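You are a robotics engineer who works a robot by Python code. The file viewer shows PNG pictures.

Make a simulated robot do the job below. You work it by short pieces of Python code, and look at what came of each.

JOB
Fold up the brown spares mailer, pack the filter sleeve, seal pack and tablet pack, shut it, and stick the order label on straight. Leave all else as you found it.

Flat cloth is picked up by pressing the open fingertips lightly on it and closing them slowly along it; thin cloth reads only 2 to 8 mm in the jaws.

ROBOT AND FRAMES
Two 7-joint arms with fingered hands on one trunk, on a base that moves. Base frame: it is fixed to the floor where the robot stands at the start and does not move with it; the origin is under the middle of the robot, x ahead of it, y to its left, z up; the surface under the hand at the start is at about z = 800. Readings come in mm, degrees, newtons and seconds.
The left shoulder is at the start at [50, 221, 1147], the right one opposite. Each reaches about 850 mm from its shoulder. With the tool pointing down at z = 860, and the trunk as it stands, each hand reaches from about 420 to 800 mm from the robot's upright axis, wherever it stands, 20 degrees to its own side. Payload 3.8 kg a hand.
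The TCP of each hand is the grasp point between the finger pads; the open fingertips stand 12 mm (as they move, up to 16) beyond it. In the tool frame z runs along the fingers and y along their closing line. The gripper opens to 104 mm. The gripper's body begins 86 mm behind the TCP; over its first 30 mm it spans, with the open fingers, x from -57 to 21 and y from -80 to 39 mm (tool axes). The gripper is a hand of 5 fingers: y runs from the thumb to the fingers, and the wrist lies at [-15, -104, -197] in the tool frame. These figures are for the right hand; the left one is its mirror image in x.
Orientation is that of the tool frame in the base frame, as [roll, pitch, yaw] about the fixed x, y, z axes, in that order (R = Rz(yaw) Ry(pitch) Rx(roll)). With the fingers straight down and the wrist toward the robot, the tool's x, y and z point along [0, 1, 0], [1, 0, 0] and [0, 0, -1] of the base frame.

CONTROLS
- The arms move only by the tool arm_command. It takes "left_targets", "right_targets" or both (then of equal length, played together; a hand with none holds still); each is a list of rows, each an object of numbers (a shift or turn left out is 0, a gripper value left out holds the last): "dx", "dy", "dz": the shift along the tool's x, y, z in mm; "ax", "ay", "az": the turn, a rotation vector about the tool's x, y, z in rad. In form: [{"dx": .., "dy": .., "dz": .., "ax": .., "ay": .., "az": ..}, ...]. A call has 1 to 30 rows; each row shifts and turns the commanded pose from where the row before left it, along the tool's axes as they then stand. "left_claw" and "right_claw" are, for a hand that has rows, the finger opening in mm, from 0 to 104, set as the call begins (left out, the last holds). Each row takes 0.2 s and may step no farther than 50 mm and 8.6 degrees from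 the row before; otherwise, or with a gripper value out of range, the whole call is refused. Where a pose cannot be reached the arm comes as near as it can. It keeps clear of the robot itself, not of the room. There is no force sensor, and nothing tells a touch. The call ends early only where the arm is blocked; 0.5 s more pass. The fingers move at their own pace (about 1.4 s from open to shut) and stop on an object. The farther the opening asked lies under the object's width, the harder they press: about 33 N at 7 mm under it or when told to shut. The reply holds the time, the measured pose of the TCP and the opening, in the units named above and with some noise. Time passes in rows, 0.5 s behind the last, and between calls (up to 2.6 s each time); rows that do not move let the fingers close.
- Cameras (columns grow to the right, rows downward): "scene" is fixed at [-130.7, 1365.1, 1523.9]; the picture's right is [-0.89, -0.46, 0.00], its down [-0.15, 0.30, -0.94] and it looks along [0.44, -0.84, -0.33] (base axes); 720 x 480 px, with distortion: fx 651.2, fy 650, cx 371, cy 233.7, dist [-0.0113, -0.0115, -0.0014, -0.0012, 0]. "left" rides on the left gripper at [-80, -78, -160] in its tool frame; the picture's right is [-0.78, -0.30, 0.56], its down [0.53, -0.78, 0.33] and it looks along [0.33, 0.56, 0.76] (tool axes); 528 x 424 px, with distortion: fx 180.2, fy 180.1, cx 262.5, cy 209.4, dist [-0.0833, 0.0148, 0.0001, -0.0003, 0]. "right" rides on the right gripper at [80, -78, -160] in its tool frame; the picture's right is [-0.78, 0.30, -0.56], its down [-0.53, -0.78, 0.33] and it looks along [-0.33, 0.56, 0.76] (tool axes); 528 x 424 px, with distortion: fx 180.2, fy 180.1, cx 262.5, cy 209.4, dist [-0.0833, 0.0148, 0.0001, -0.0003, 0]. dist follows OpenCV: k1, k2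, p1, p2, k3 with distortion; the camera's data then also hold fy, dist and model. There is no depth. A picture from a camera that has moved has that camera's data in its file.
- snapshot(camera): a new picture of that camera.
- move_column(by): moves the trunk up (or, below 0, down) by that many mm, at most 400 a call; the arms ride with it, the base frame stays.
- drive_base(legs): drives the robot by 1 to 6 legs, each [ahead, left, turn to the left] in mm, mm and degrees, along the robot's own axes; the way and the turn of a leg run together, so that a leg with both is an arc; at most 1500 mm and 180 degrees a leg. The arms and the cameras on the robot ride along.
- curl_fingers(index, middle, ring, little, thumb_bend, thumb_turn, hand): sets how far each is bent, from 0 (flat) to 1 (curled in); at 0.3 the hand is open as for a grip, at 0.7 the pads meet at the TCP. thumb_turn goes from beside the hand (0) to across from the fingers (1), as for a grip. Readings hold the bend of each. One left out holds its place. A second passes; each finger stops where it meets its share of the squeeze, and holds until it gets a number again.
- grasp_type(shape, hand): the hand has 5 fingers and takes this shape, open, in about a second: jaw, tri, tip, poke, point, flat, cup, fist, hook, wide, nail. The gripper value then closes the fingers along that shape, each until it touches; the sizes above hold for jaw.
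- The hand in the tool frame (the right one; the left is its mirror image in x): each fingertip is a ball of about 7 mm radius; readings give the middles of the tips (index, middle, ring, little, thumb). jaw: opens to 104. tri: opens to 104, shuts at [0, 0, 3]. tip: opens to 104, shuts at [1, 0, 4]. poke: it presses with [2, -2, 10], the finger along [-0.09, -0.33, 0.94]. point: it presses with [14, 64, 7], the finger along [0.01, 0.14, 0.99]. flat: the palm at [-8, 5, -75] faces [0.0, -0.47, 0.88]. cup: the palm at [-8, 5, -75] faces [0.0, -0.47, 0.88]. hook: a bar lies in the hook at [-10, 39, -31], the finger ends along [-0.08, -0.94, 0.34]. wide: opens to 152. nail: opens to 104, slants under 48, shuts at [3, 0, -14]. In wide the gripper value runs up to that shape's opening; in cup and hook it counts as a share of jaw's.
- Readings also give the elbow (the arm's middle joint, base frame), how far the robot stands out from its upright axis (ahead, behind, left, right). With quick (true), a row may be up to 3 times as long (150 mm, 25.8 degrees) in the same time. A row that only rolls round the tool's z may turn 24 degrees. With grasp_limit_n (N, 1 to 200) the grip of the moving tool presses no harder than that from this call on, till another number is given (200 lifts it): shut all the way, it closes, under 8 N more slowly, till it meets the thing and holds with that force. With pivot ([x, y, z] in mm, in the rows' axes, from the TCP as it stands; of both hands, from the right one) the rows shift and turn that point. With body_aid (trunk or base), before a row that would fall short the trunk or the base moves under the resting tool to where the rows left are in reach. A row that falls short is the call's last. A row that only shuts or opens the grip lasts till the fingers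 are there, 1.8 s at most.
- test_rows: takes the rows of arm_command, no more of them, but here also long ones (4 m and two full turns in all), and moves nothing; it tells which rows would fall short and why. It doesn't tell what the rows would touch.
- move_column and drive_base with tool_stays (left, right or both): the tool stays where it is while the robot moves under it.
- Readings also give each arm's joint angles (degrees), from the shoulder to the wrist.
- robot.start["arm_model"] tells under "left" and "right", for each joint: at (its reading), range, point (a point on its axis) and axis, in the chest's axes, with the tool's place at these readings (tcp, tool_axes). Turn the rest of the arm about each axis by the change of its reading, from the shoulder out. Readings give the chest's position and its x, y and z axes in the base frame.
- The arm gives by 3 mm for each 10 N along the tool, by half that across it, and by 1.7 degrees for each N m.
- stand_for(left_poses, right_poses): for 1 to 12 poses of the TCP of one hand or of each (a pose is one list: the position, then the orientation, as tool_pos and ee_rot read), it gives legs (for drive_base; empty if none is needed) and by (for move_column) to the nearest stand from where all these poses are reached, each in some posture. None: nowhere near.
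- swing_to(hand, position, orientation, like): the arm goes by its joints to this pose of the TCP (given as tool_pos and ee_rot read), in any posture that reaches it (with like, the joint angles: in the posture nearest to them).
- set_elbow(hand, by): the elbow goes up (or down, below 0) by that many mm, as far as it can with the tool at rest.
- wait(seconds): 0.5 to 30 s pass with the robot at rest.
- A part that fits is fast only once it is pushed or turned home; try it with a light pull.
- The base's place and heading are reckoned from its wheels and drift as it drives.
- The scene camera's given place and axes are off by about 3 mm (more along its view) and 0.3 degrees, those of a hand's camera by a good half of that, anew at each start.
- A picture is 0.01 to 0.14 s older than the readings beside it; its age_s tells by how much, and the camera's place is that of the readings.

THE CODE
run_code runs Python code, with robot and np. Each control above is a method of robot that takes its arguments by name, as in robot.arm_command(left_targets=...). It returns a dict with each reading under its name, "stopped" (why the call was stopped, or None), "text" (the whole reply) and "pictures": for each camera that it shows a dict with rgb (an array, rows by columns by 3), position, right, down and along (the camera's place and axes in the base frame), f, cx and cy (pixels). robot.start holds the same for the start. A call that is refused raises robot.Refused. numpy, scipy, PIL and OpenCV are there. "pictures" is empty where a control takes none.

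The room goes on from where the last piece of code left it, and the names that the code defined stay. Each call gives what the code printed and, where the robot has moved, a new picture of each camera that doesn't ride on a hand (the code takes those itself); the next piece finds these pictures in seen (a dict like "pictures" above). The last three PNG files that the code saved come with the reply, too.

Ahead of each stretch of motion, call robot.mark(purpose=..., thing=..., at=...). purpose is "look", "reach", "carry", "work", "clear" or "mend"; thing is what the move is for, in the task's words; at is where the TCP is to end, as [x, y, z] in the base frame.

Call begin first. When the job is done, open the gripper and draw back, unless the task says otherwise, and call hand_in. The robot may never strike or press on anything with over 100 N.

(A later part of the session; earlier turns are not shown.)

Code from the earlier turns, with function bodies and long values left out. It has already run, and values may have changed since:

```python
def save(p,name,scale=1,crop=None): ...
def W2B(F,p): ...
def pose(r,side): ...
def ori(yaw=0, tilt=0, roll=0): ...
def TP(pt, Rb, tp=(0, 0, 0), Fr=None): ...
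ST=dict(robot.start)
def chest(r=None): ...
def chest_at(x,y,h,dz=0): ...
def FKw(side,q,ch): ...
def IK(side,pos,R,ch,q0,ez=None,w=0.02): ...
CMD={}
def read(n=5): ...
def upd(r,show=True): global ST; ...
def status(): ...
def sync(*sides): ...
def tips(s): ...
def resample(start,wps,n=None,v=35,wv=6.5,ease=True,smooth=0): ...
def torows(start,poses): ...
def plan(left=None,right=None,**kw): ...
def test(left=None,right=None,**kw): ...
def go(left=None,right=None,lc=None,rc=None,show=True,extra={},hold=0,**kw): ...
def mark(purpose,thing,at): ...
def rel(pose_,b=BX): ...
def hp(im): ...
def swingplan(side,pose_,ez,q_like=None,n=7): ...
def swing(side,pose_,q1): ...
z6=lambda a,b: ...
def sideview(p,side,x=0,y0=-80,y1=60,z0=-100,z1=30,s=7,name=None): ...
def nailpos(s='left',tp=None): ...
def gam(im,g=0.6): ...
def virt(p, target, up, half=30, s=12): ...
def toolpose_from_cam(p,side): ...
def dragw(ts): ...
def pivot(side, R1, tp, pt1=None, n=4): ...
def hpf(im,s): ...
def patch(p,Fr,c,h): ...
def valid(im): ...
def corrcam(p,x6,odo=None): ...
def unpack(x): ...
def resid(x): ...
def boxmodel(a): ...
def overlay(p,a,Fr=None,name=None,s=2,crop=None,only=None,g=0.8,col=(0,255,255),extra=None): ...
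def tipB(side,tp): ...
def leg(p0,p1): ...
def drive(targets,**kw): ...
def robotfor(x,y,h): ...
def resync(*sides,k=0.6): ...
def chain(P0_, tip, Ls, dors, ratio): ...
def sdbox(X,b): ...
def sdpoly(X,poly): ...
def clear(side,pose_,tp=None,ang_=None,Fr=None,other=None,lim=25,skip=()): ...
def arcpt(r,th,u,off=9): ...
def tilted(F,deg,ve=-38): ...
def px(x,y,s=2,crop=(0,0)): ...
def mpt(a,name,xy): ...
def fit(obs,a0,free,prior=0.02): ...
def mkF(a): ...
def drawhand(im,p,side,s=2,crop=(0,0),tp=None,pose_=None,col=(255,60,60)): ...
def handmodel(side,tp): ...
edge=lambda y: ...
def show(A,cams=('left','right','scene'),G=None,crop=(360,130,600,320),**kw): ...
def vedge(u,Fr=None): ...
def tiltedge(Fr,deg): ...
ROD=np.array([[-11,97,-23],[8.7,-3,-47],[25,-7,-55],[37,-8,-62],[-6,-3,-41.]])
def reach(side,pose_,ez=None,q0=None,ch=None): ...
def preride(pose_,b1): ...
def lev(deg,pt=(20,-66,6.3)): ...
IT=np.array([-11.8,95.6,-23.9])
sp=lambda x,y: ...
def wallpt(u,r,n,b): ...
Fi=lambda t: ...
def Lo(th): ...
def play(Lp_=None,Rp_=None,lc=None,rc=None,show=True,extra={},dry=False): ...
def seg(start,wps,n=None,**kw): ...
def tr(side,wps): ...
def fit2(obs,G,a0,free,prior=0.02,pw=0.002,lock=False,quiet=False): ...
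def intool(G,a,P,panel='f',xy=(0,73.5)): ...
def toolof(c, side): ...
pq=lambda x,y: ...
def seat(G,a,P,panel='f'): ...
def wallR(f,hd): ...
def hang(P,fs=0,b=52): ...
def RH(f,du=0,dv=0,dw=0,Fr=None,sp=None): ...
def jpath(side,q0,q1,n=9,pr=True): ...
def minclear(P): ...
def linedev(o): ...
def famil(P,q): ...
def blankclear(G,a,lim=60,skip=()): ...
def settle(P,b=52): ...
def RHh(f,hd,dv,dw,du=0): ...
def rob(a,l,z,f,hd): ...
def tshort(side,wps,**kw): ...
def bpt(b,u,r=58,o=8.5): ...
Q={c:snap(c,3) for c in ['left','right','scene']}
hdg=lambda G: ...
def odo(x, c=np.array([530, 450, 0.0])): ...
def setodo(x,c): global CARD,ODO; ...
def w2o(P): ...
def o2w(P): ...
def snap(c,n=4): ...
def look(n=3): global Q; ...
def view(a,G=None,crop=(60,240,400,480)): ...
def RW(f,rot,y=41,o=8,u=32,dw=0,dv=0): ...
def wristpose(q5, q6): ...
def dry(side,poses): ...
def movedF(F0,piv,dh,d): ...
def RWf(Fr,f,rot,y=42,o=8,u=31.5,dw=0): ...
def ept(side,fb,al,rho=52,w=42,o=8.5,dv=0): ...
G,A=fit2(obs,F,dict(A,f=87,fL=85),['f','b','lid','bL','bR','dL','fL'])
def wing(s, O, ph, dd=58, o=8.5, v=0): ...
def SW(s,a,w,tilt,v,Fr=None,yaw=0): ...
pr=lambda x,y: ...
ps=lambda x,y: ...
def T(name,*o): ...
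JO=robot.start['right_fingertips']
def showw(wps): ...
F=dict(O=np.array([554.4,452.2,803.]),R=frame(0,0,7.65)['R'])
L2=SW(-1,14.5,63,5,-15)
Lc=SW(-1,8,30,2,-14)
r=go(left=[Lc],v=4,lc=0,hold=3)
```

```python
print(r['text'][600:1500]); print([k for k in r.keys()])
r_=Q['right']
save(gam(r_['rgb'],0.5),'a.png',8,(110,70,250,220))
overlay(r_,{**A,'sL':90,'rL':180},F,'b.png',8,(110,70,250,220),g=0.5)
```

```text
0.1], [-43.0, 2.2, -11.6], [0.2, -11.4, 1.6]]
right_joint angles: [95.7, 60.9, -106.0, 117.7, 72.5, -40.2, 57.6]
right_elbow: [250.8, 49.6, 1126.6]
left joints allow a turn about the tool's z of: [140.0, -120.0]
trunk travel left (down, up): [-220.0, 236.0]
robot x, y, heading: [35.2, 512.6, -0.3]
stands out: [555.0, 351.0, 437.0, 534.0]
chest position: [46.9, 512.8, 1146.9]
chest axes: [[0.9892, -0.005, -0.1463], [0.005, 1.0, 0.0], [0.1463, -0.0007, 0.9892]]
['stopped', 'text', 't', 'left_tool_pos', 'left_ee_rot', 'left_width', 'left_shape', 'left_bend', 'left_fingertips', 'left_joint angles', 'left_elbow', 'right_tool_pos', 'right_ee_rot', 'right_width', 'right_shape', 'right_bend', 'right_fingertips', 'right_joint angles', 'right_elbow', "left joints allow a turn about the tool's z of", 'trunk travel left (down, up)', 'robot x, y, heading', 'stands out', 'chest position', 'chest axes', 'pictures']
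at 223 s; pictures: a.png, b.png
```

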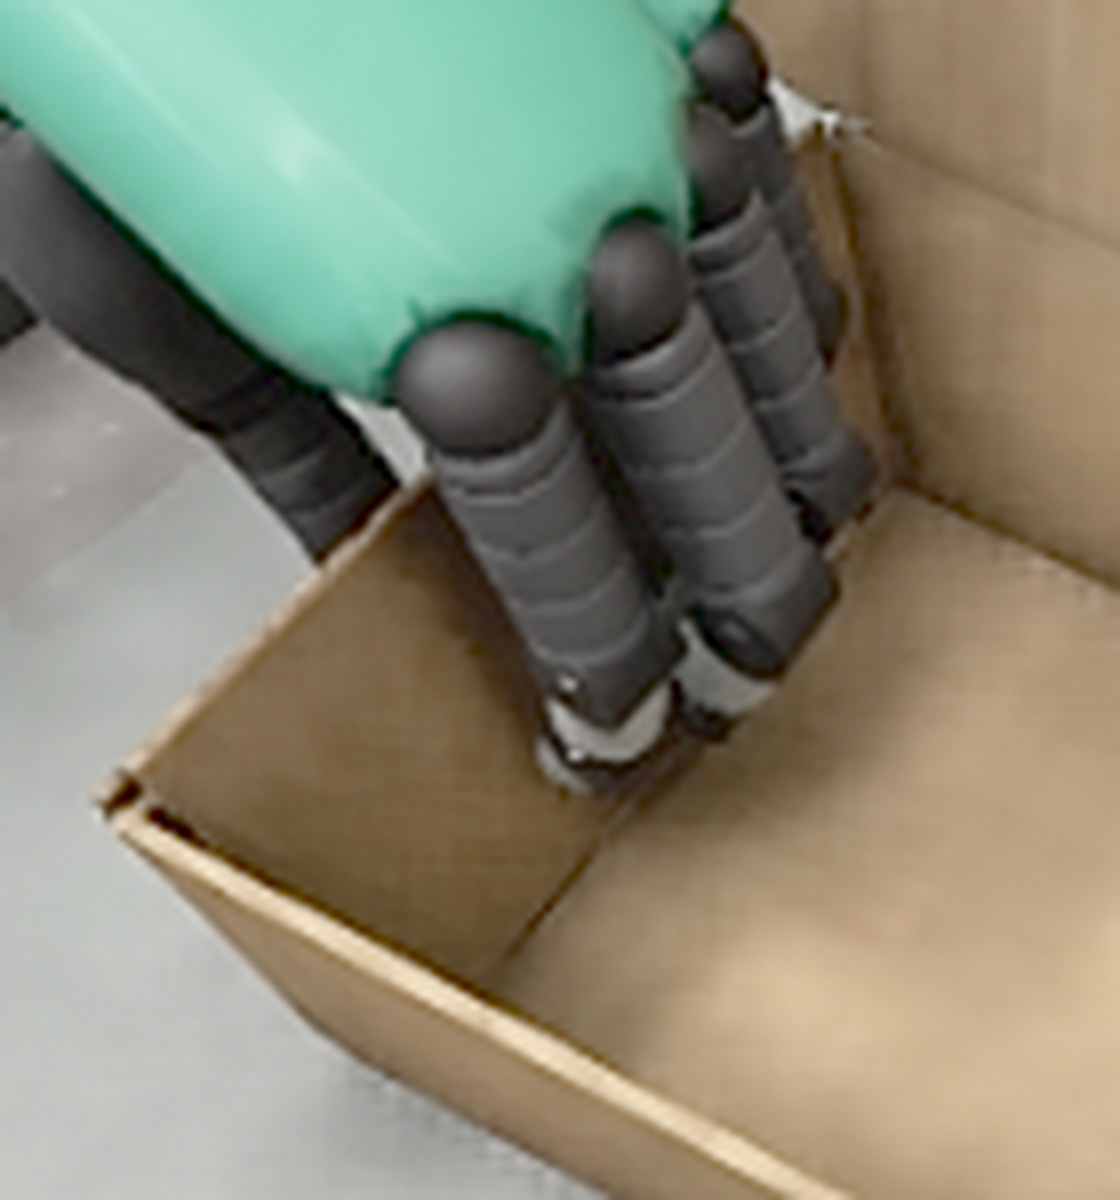

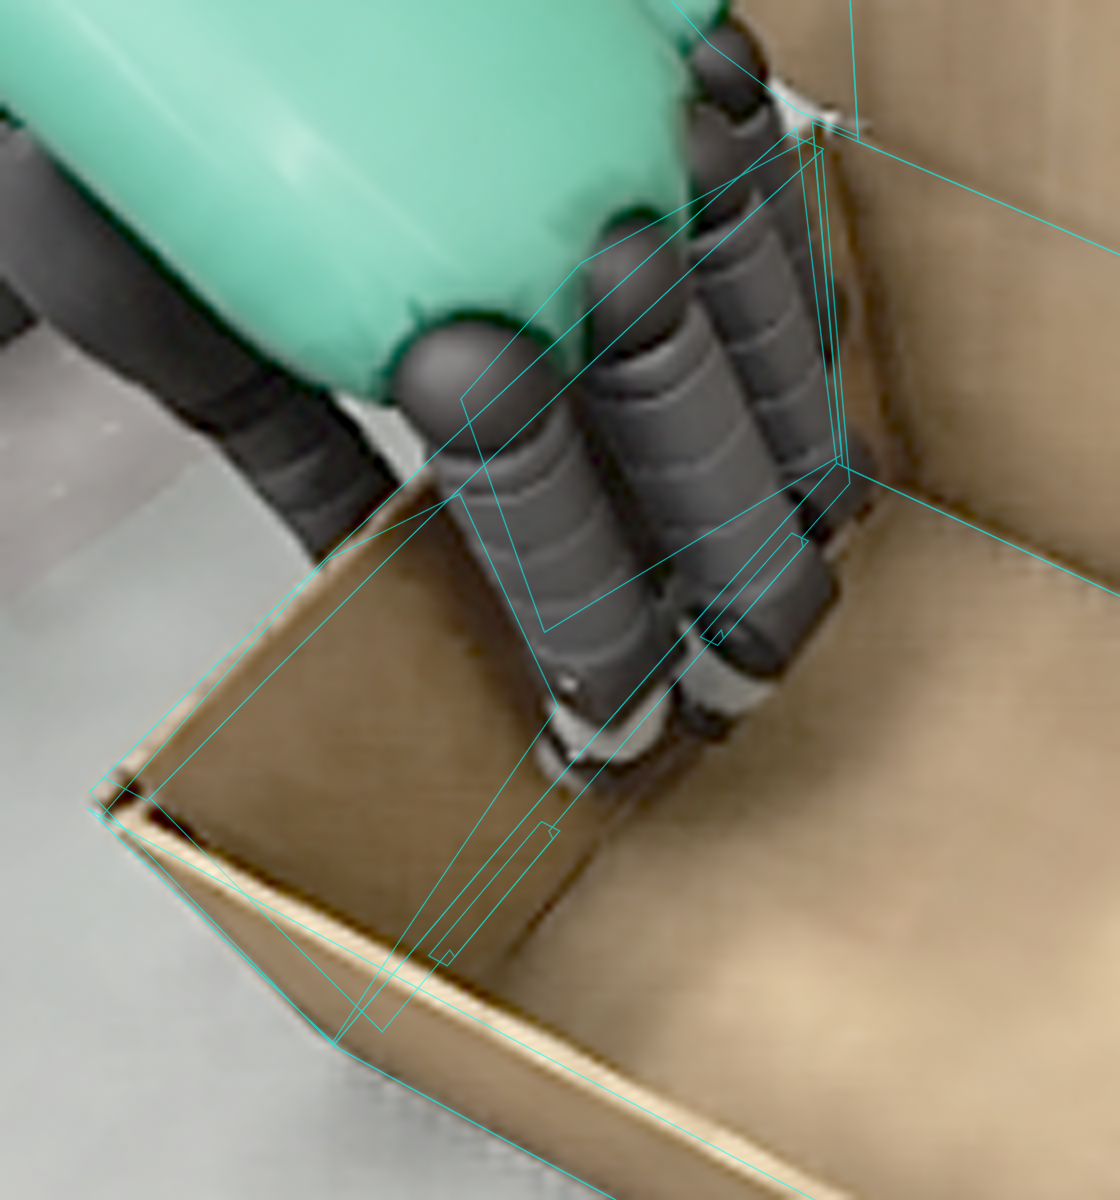

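```python
Lc=SW(-1,4.5,29,2,-14)
r=go(left=[Lc],v=3,lc=0,hold=4,extra=dict(grasp_limit_n=200))
print(r['text'][:120],ST['left_bend']); print(tips('left'))
look(3); save(gam(Q['left']['rgb'],0.7),'a.png',5,(150,70,380,320)); overlay(Q['right'],{**A,'sL':90,'rL':180},F,'b.png',8,(110,70,250,220),g=0.5,only=['slotL0','slotL1','base'])
```

```text
left box [-119.3  -15.3   30.4] err [-2.3 -1.3  1.4] aerr [ 0.   0.3 -0.2] w 11.8 elbow [266.2, 873.5, 955.8] q [ 48.  32. -42.  97.  75. -76. -41.]
right box [ 33.  -71.5  39.7] err [ 1.   0.2 -1.3] aerr [-0.1 -0.2  0.2] w 0.0 elbow [250.8, 49.6, 1126.6] q [  96.   61. -106.  118.   72.  -40.   58.]
t: 224.9
left_tool_pos: [523.4, 568.4, 833.4]
left_ee_rot: [178.3, 0.0, 7.4]
left_width: 11.8
left_shape: jaw
left_bend: [0.69, 0.68, 0.68, 0.68, 0.65, 1.0]
[[-107.7  -19.3   28. ]
 [-108.4   -3.1   28.1]
 [-107.3   12.5   32.4]
 [-107.9   27.7   43.1]
 [-128.4  -14.5   29.3]]
at 225 s; pictures: scene, a.png, b.png
```

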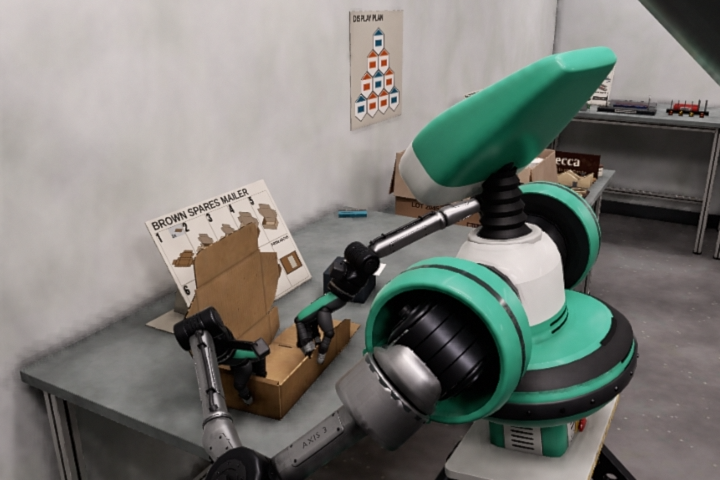

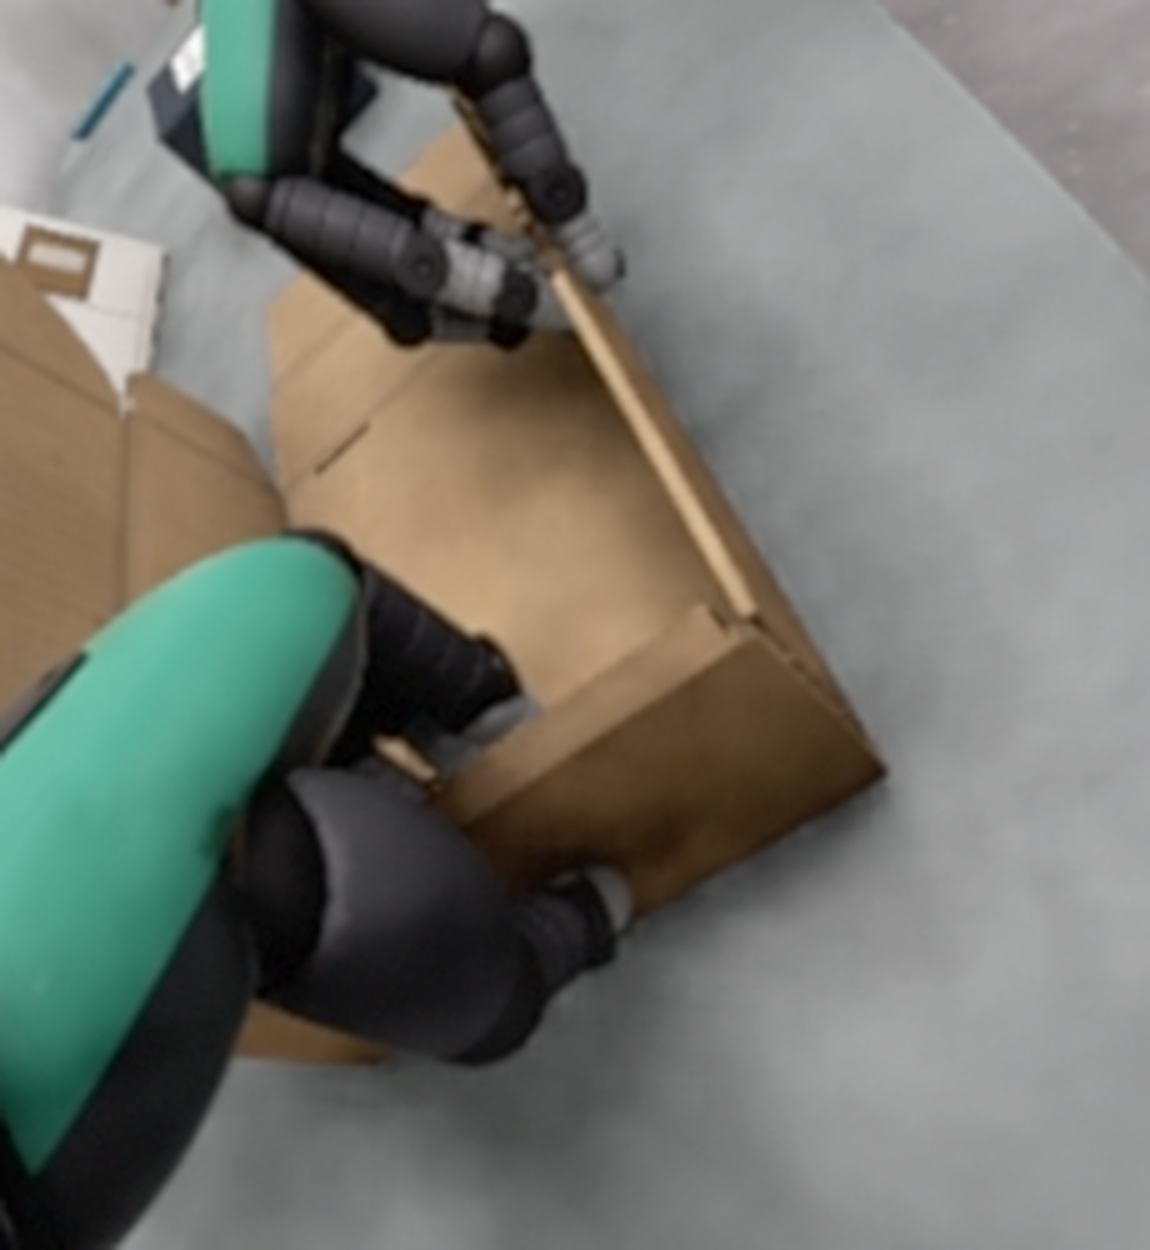

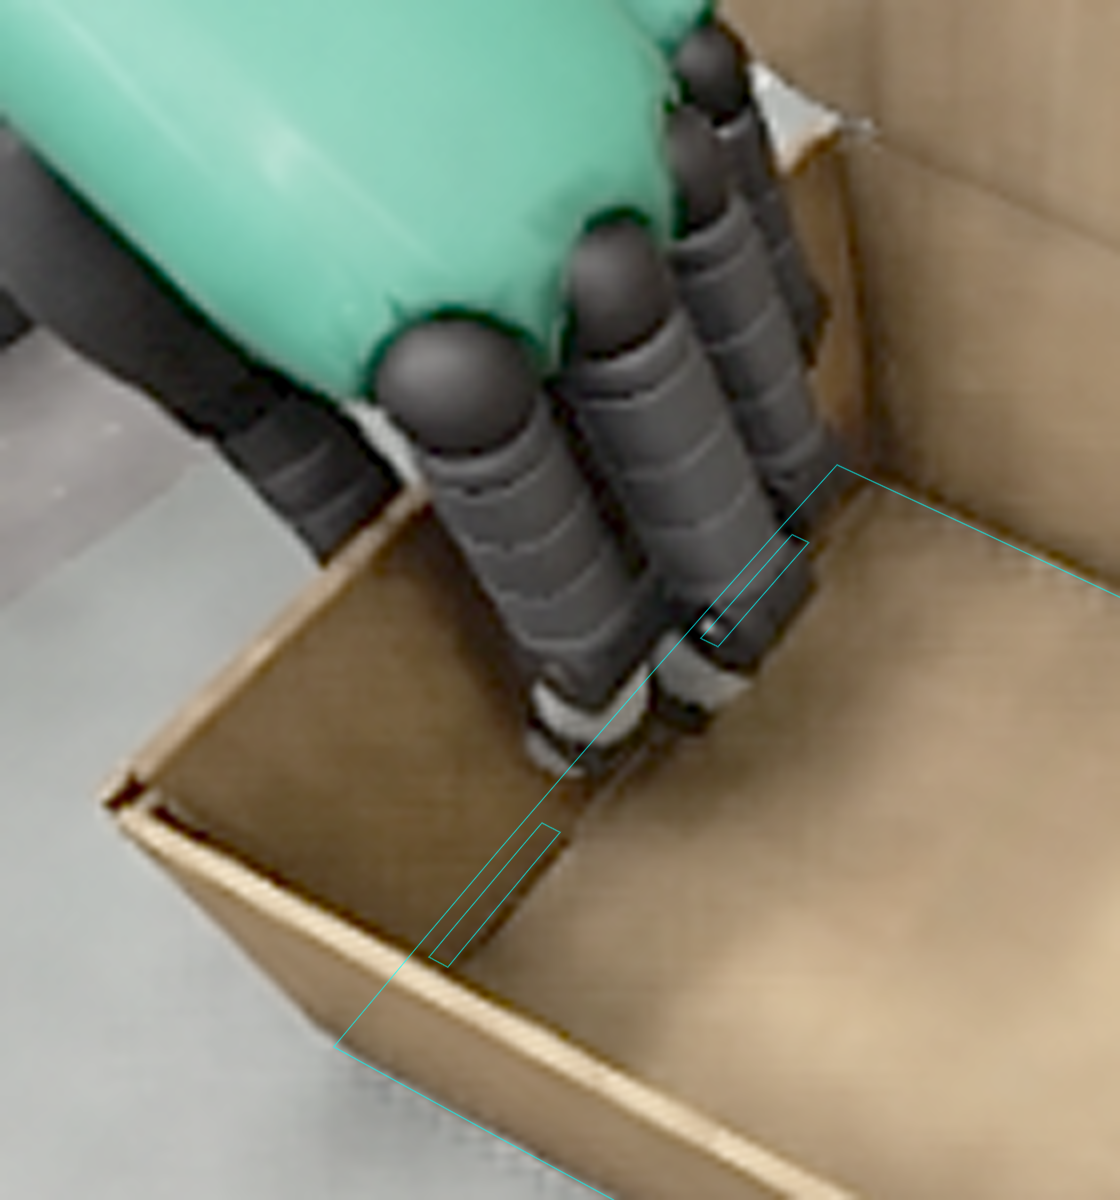

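```python
print([k for k in r.keys() if k not in ST0] if 'ST0' in globals() else list(r.keys()))
r_=snap('right',12)
im=r_['rgb'].astype(float)
c=im[120:215,140:235]; c=np.clip((c-c.min())/(c.max()*0.8-c.min()),0,1)**0.6*255
save(c.astype(np.uint8),'a.png',12)
s_=snap('scene',8); save(gam(s_['rgb'],0.6),'b.png',8,(200,320,330,430))
```

```text
['stopped', 'text', 't', 'left_tool_pos', 'left_ee_rot', 'left_width', 'left_shape', 'left_bend', 'left_fingertips', 'left_joint angles', 'left_elbow', 'right_tool_pos', 'right_ee_rot', 'right_width', 'right_shape', 'right_bend', 'right_fingertips', 'right_joint angles', 'right_elbow', "left joints allow a turn about the tool's z of", 'trunk travel left (down, up)', 'robot x, y, heading', 'stands out', 'chest position', 'chest axes', 'pictures']
at 225 s; pictures: a.png, b.png
```

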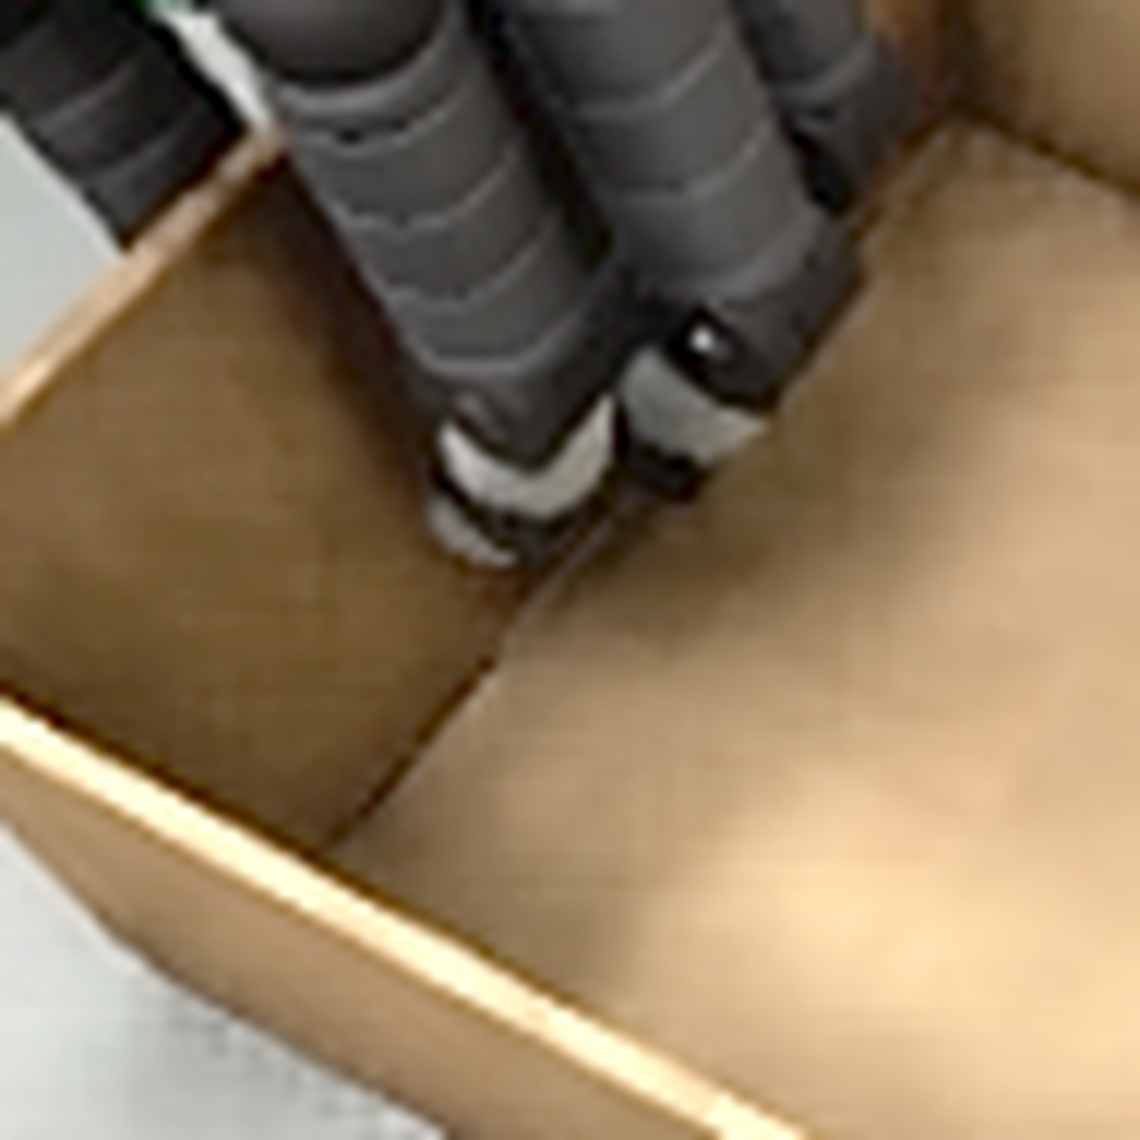

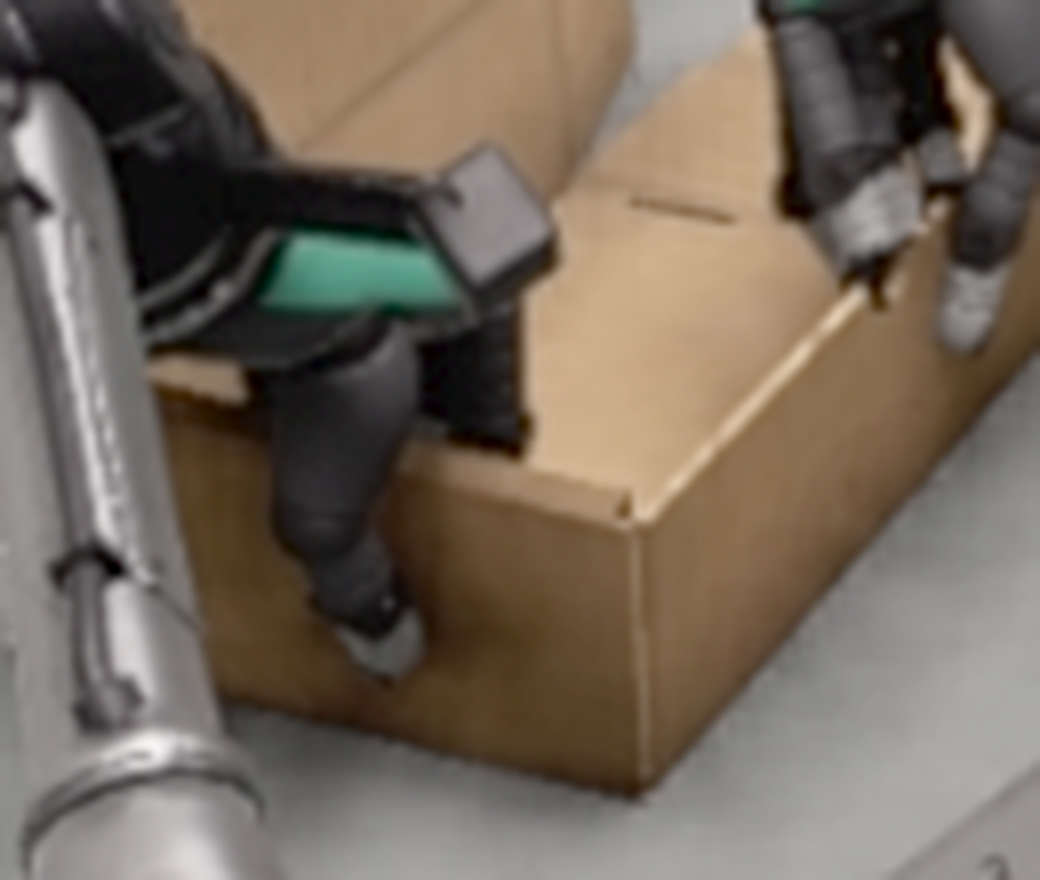

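```python
ITR=IT*[-1,1,1]; RODR=ROD*[-1,1,1]
A.update(sL=90,rL=180,f=88.5,b=87,lid=-1,dR=4,dL=16,bR=-10,fR=0,fL=90,bL=90)
def rod(tip,yaw,tilt=-20,roll=0,Fr=None): return TP(tip,ori(yaw,tilt,roll),ITR,Fr)
def earpath(fb,als,yaws,tilt=-20,Fr=None,rho=52,w=42,dv=0): return [rod(ept('R',fb,a,rho,w,8.5,dv),y,tilt,0,Fr) for a,y in zip(als,yaws)]
base1=[62,356,10]; ch1=chest_at(*base1)
alb=[-22,0,25,50,75,100,125,145,160]; yb=[85,85,82,76,68,60,52,45,42]
alf=[-14,10,35,60,85,110,135,160]; yf=[55,58,62,66,70,74,76,78]
pb=earpath('b',alb,yb,dv=2); pf=earpath('f',alf,yf,dv=1)
q=np.array(ST['right_joint angles'])
Lh=(pose(ST,'left'),None)
for al,p in zip(alb,pb):
    print('b',al,reach('right',p,1080,q,ch1),clear('right',p,RODR,{**A,'bR':max(al,-10)},F,other=Lh,lim=18))
for al,p in zip(alf,pf):
    print('f',al,reach('right',p,1080,q,ch1),clear('right',p,RODR,{**A,'bR':78,'fR':max(al,0)},F,other=Lh,lim=18))
print(reach('left',CMD['left'],None,None,ch1))
```

```text
b -22 q [ 80  36 -69  58  88 -83 -65] e 0/0 el [ 415.   42. 1080.] bR:index 6
b 0 q [ 79  41 -70  66  89 -83 -62] e 0/0 el [ 404.   18. 1080.] bR:index -2
b 25 q [ 77  47 -70  76  89 -80 -54] e 0/0 el [ 388.  -10. 1080.] bR:index 1
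b 50 q [ 76  52 -71  87  88 -78 -42] e 0/0 el [ 372.  -31. 1080.] bR:index 0
b 75 q [ 74  55 -71  97  84 -75 -28] e 0/0 el [ 362.  -44. 1080.] bR:index 0
b 100 q [ 74  56 -73 103  80 -74 -13] e 0/0 el [ 362.  -44. 1080.] bR:index -0
b 125 q [ 76  53 -75 105  76 -74   1] e 0/0 el [ 370.  -34. 1080.] bR:index -0
b 145 q [ 77  50 -77 105  73 -74  11] e 0/0 el [ 379.  -23. 1080.] bR:index -1
b 160 q [ 78  48 -78 104  72 -74  15] e 0/0 el [ 387.  -12. 1080.] b:index 17 | bR:index -1 | dR:palm 12,little 17
f -14 q [ 28  77 -31 133  75 -74  -4] e 0/0 el [ 248. -121. 1081.] fR:index 12
f 10 q [ 40  75 -42 127  78 -74 -10] e 0/0 el [ 264. -115. 1081.] fR:index -1
f 35 q [ 54  72 -54 121  80 -74 -15] e 0/0 el [ 288. -103. 1081.] fR:index -1
f 60 q [ 63  67 -63 115  82 -74 -20] e 0/0 el [ 313.  -87. 1080.] fR:index -1
f 85 q [ 69  62 -68 111  83 -75 -23] e 0/0 el [ 335.  -70. 1080.] fR:index -0
f 110 q [ 73  58 -72 109  83 -75 -24] e 0/0 el [ 351.  -55. 1080.] fR:index 0
f 135 q [ 74  56 -74 109  83 -75 -23] e 0/0 el [ 360.  -46. 1080.] fR:index 1
f 160 q [ 75  55 -75 112  82 -75 -22] e 0/0 el [ 362.  -43. 1080.] f:index 13 | fR:index 1
q [ 43  33 -31  91  80 -87 -61] e 0/0 el [212. 755. 956.]
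at 225 s; pictures: none, as the robot has not moved
```

```python
post=rod([232,35,118],78,-20)
pre=preride(post,base1)
print(W2B(F,pre[0]),W2B(F,pre[0]+pre[1]@ITR),reach('right',pre))
c0=CMD['right']; up=(c0[0]+F['R']@np.array([8,-2,62.]),c0[1])
pl=seg(c0,[up+(25,),pre],smooth=1)
J45=np.array(JO)*[1,0.5,1]
for p in pl: print(W2B(F,p[0]).round(),clear('right',p,J45,A,F,other=Lh,lim=20))
print(clear('right',pre,RODR,A,F,other=Lh,lim=40))
print(dry('right',pl))
```

```text
[260.9 -41.8 128.2] [165.8 -15.5 118. ] q [ 91  62 -79  88 100 -84 -51] e 0/0 el [ 245.   46. 1127.]
[ 34. -72.  56.] f:thumb 13
[ 37. -73.  77.] f:thumb 14
[ 43. -73.  96.] 
[ 58. -71. 105.] 
[ 77. -68. 107.] 
[ 96. -66. 109.] 
[116. -63. 112.] 
[135. -60. 114.] 
[154. -57. 116.] 
[174. -54. 118.] 
[193. -52. 121.] 
[212. -49. 123.] 
[232. -46. 125.] 
[249. -44. 127.] 
[261. -42. 128.] 

every row is in reach
at 225 s; pictures: scene
```

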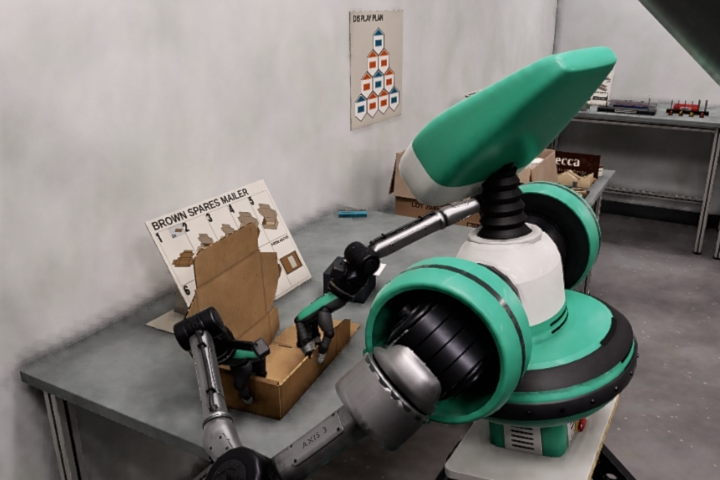

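```python
mark('reach','brown spares mailer: right back ear',pb[0][0])
play(None,[c0]+pl,rc=45,show=False)
upd(robot.grasp_type(shape='poke',hand='right'),False)
upd(robot.curl_fingers(index=0,hand='right'),False)
print(ST['right_fingertips'])
drive([base1],tool_stays='left')
status()
look(3); view(A)
```

```text
[[6.9, 34.6, 7.8], [-8.6, -3.3, -47.6], [-24.9, -6.8, -55.2], [-37.2, -8.8, -60.9], [6.9, -1.4, -39.7]]
legs [[13.5, -158.5, 10.3]]
now [60.1, 359.8, 10.4]
left box [-128.3  -17.    30. ] err [-11.3  -3.    1. ] aerr [-0.2 -0.1  0.4] w 11.5 elbow [208.5, 778.3, 966.8] q [ 48.  37. -38.  92.  85. -84. -59.]
right box [319.   26.7 126.4] err [-3.6 -0.2 -1.8] aerr [-0.4 -0.   0.3] w 85.4 elbow [353.5, -58.0, 1157.3] q [104.  62. -97.  88. 106. -78. -52.]
at 237 s; pictures: scene, a.png, b.png, c.png
```

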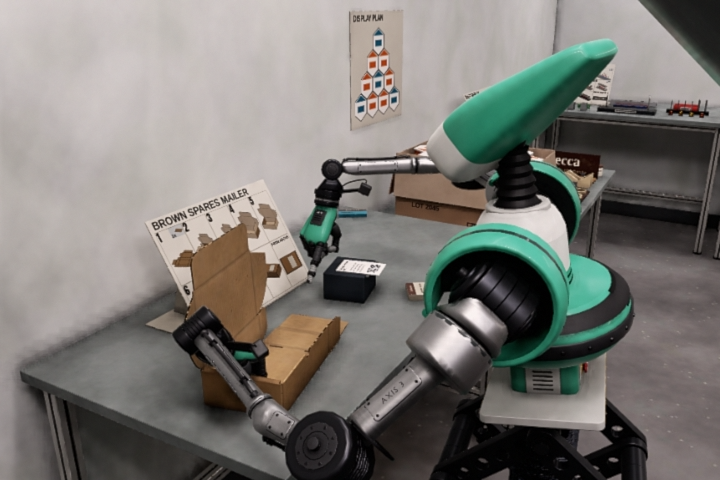

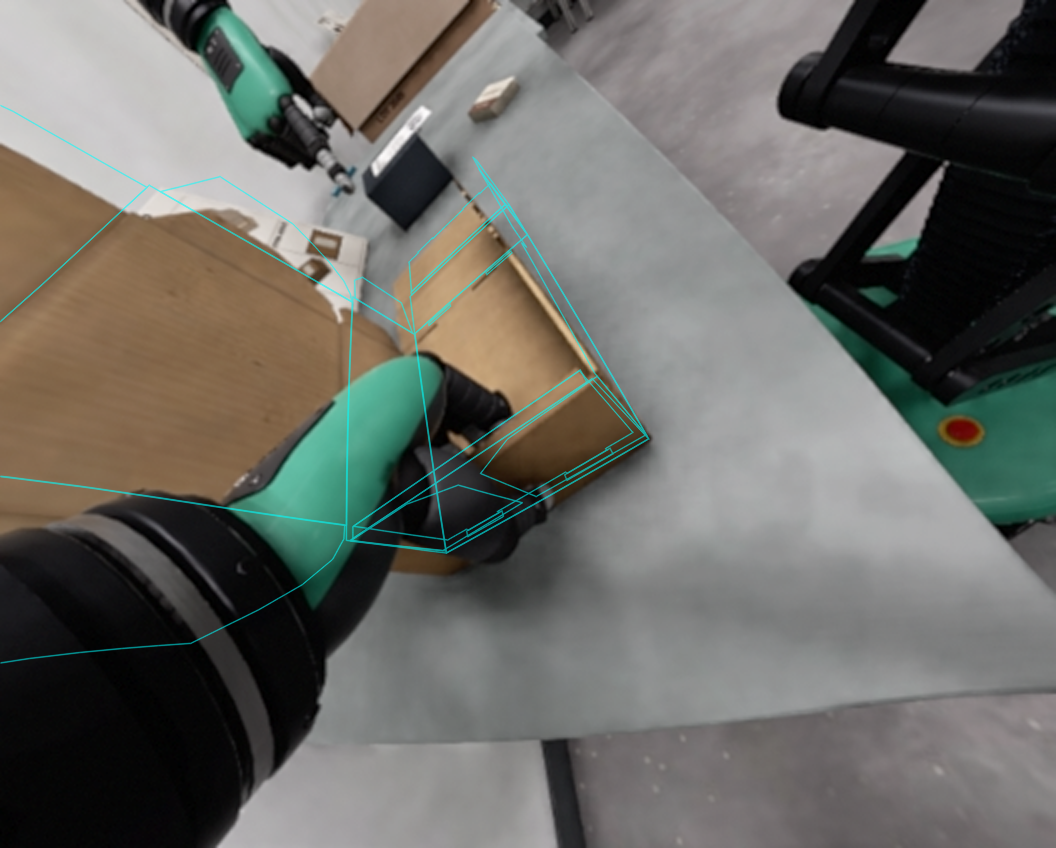

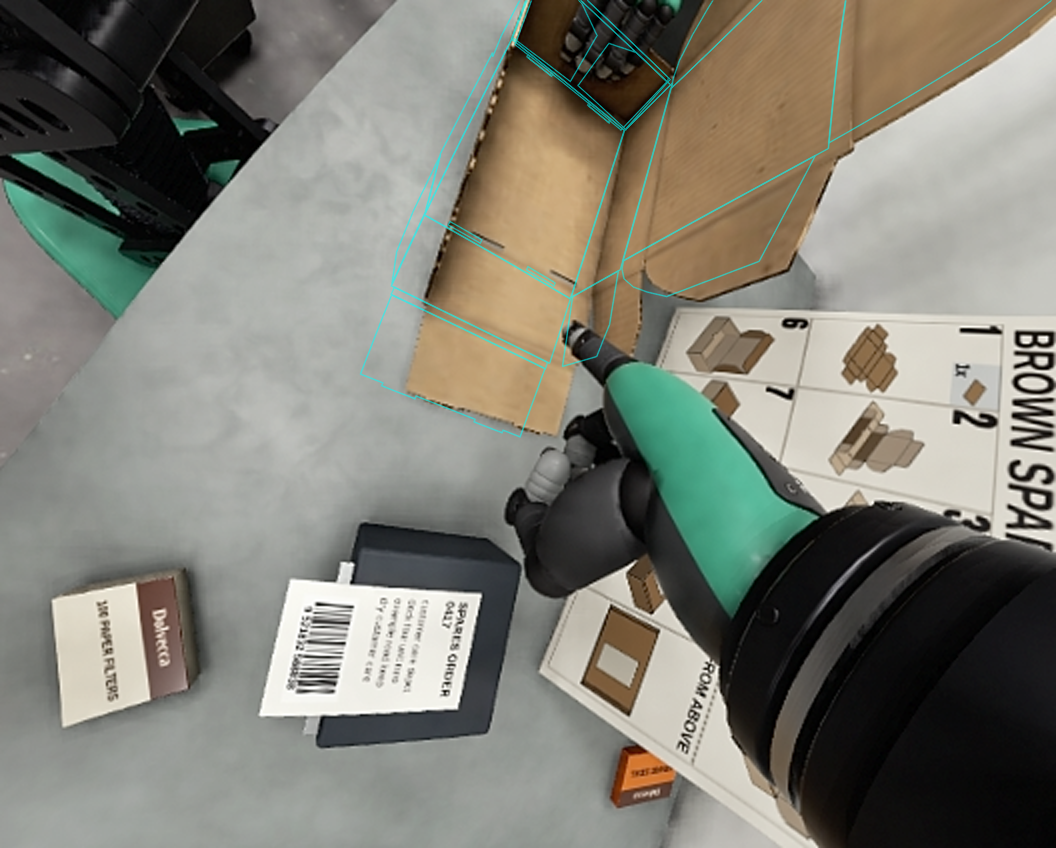

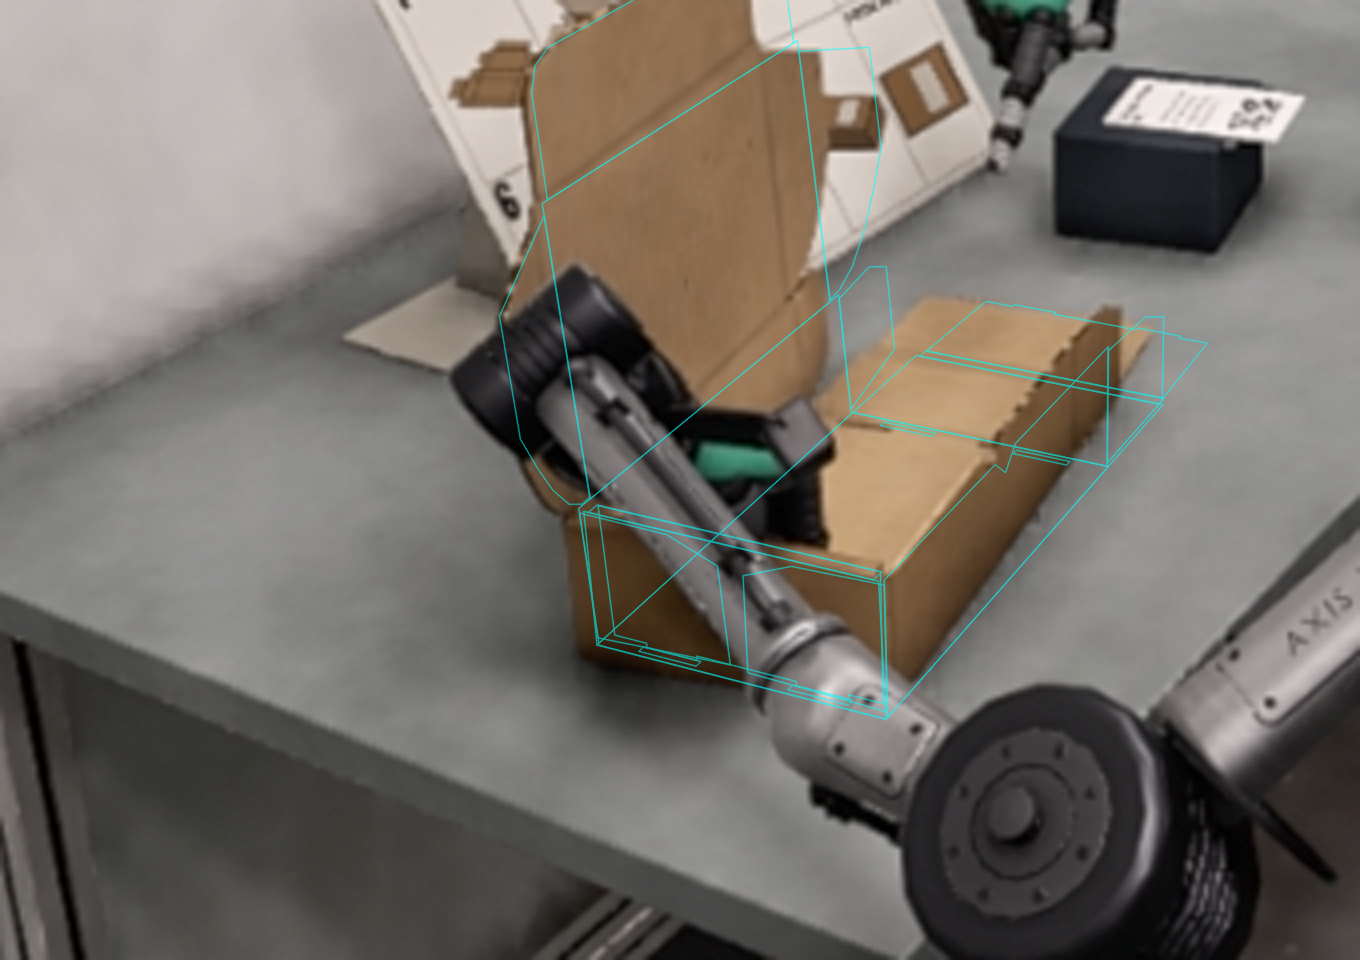

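```python
sync(); print(ST['right_fingertips'],ST['right_bend'])
QA=dict(Q)
save(gam(Q['right']['rgb'],0.8),'a.png',5,(190,0,440,230)); save(gam(Q['right']['rgb'],0.9),'b.png',4,(10,240,350,424)); save(gam(Q['left']['rgb'],0.7),'c.png',5,(150,70,350,310))
```

```text
[[12.9, 97.6, -26.0], [-8.6, -3.3, -47.6], [-24.9, -6.8, -55.2], [-37.2, -8.8, -60.9], [6.7, -1.1, -41.4]] [0.0, 0.93, 0.95, 0.95, 1.0, 0.99]
at 237 s; pictures: a.png, b.png, c.png
```

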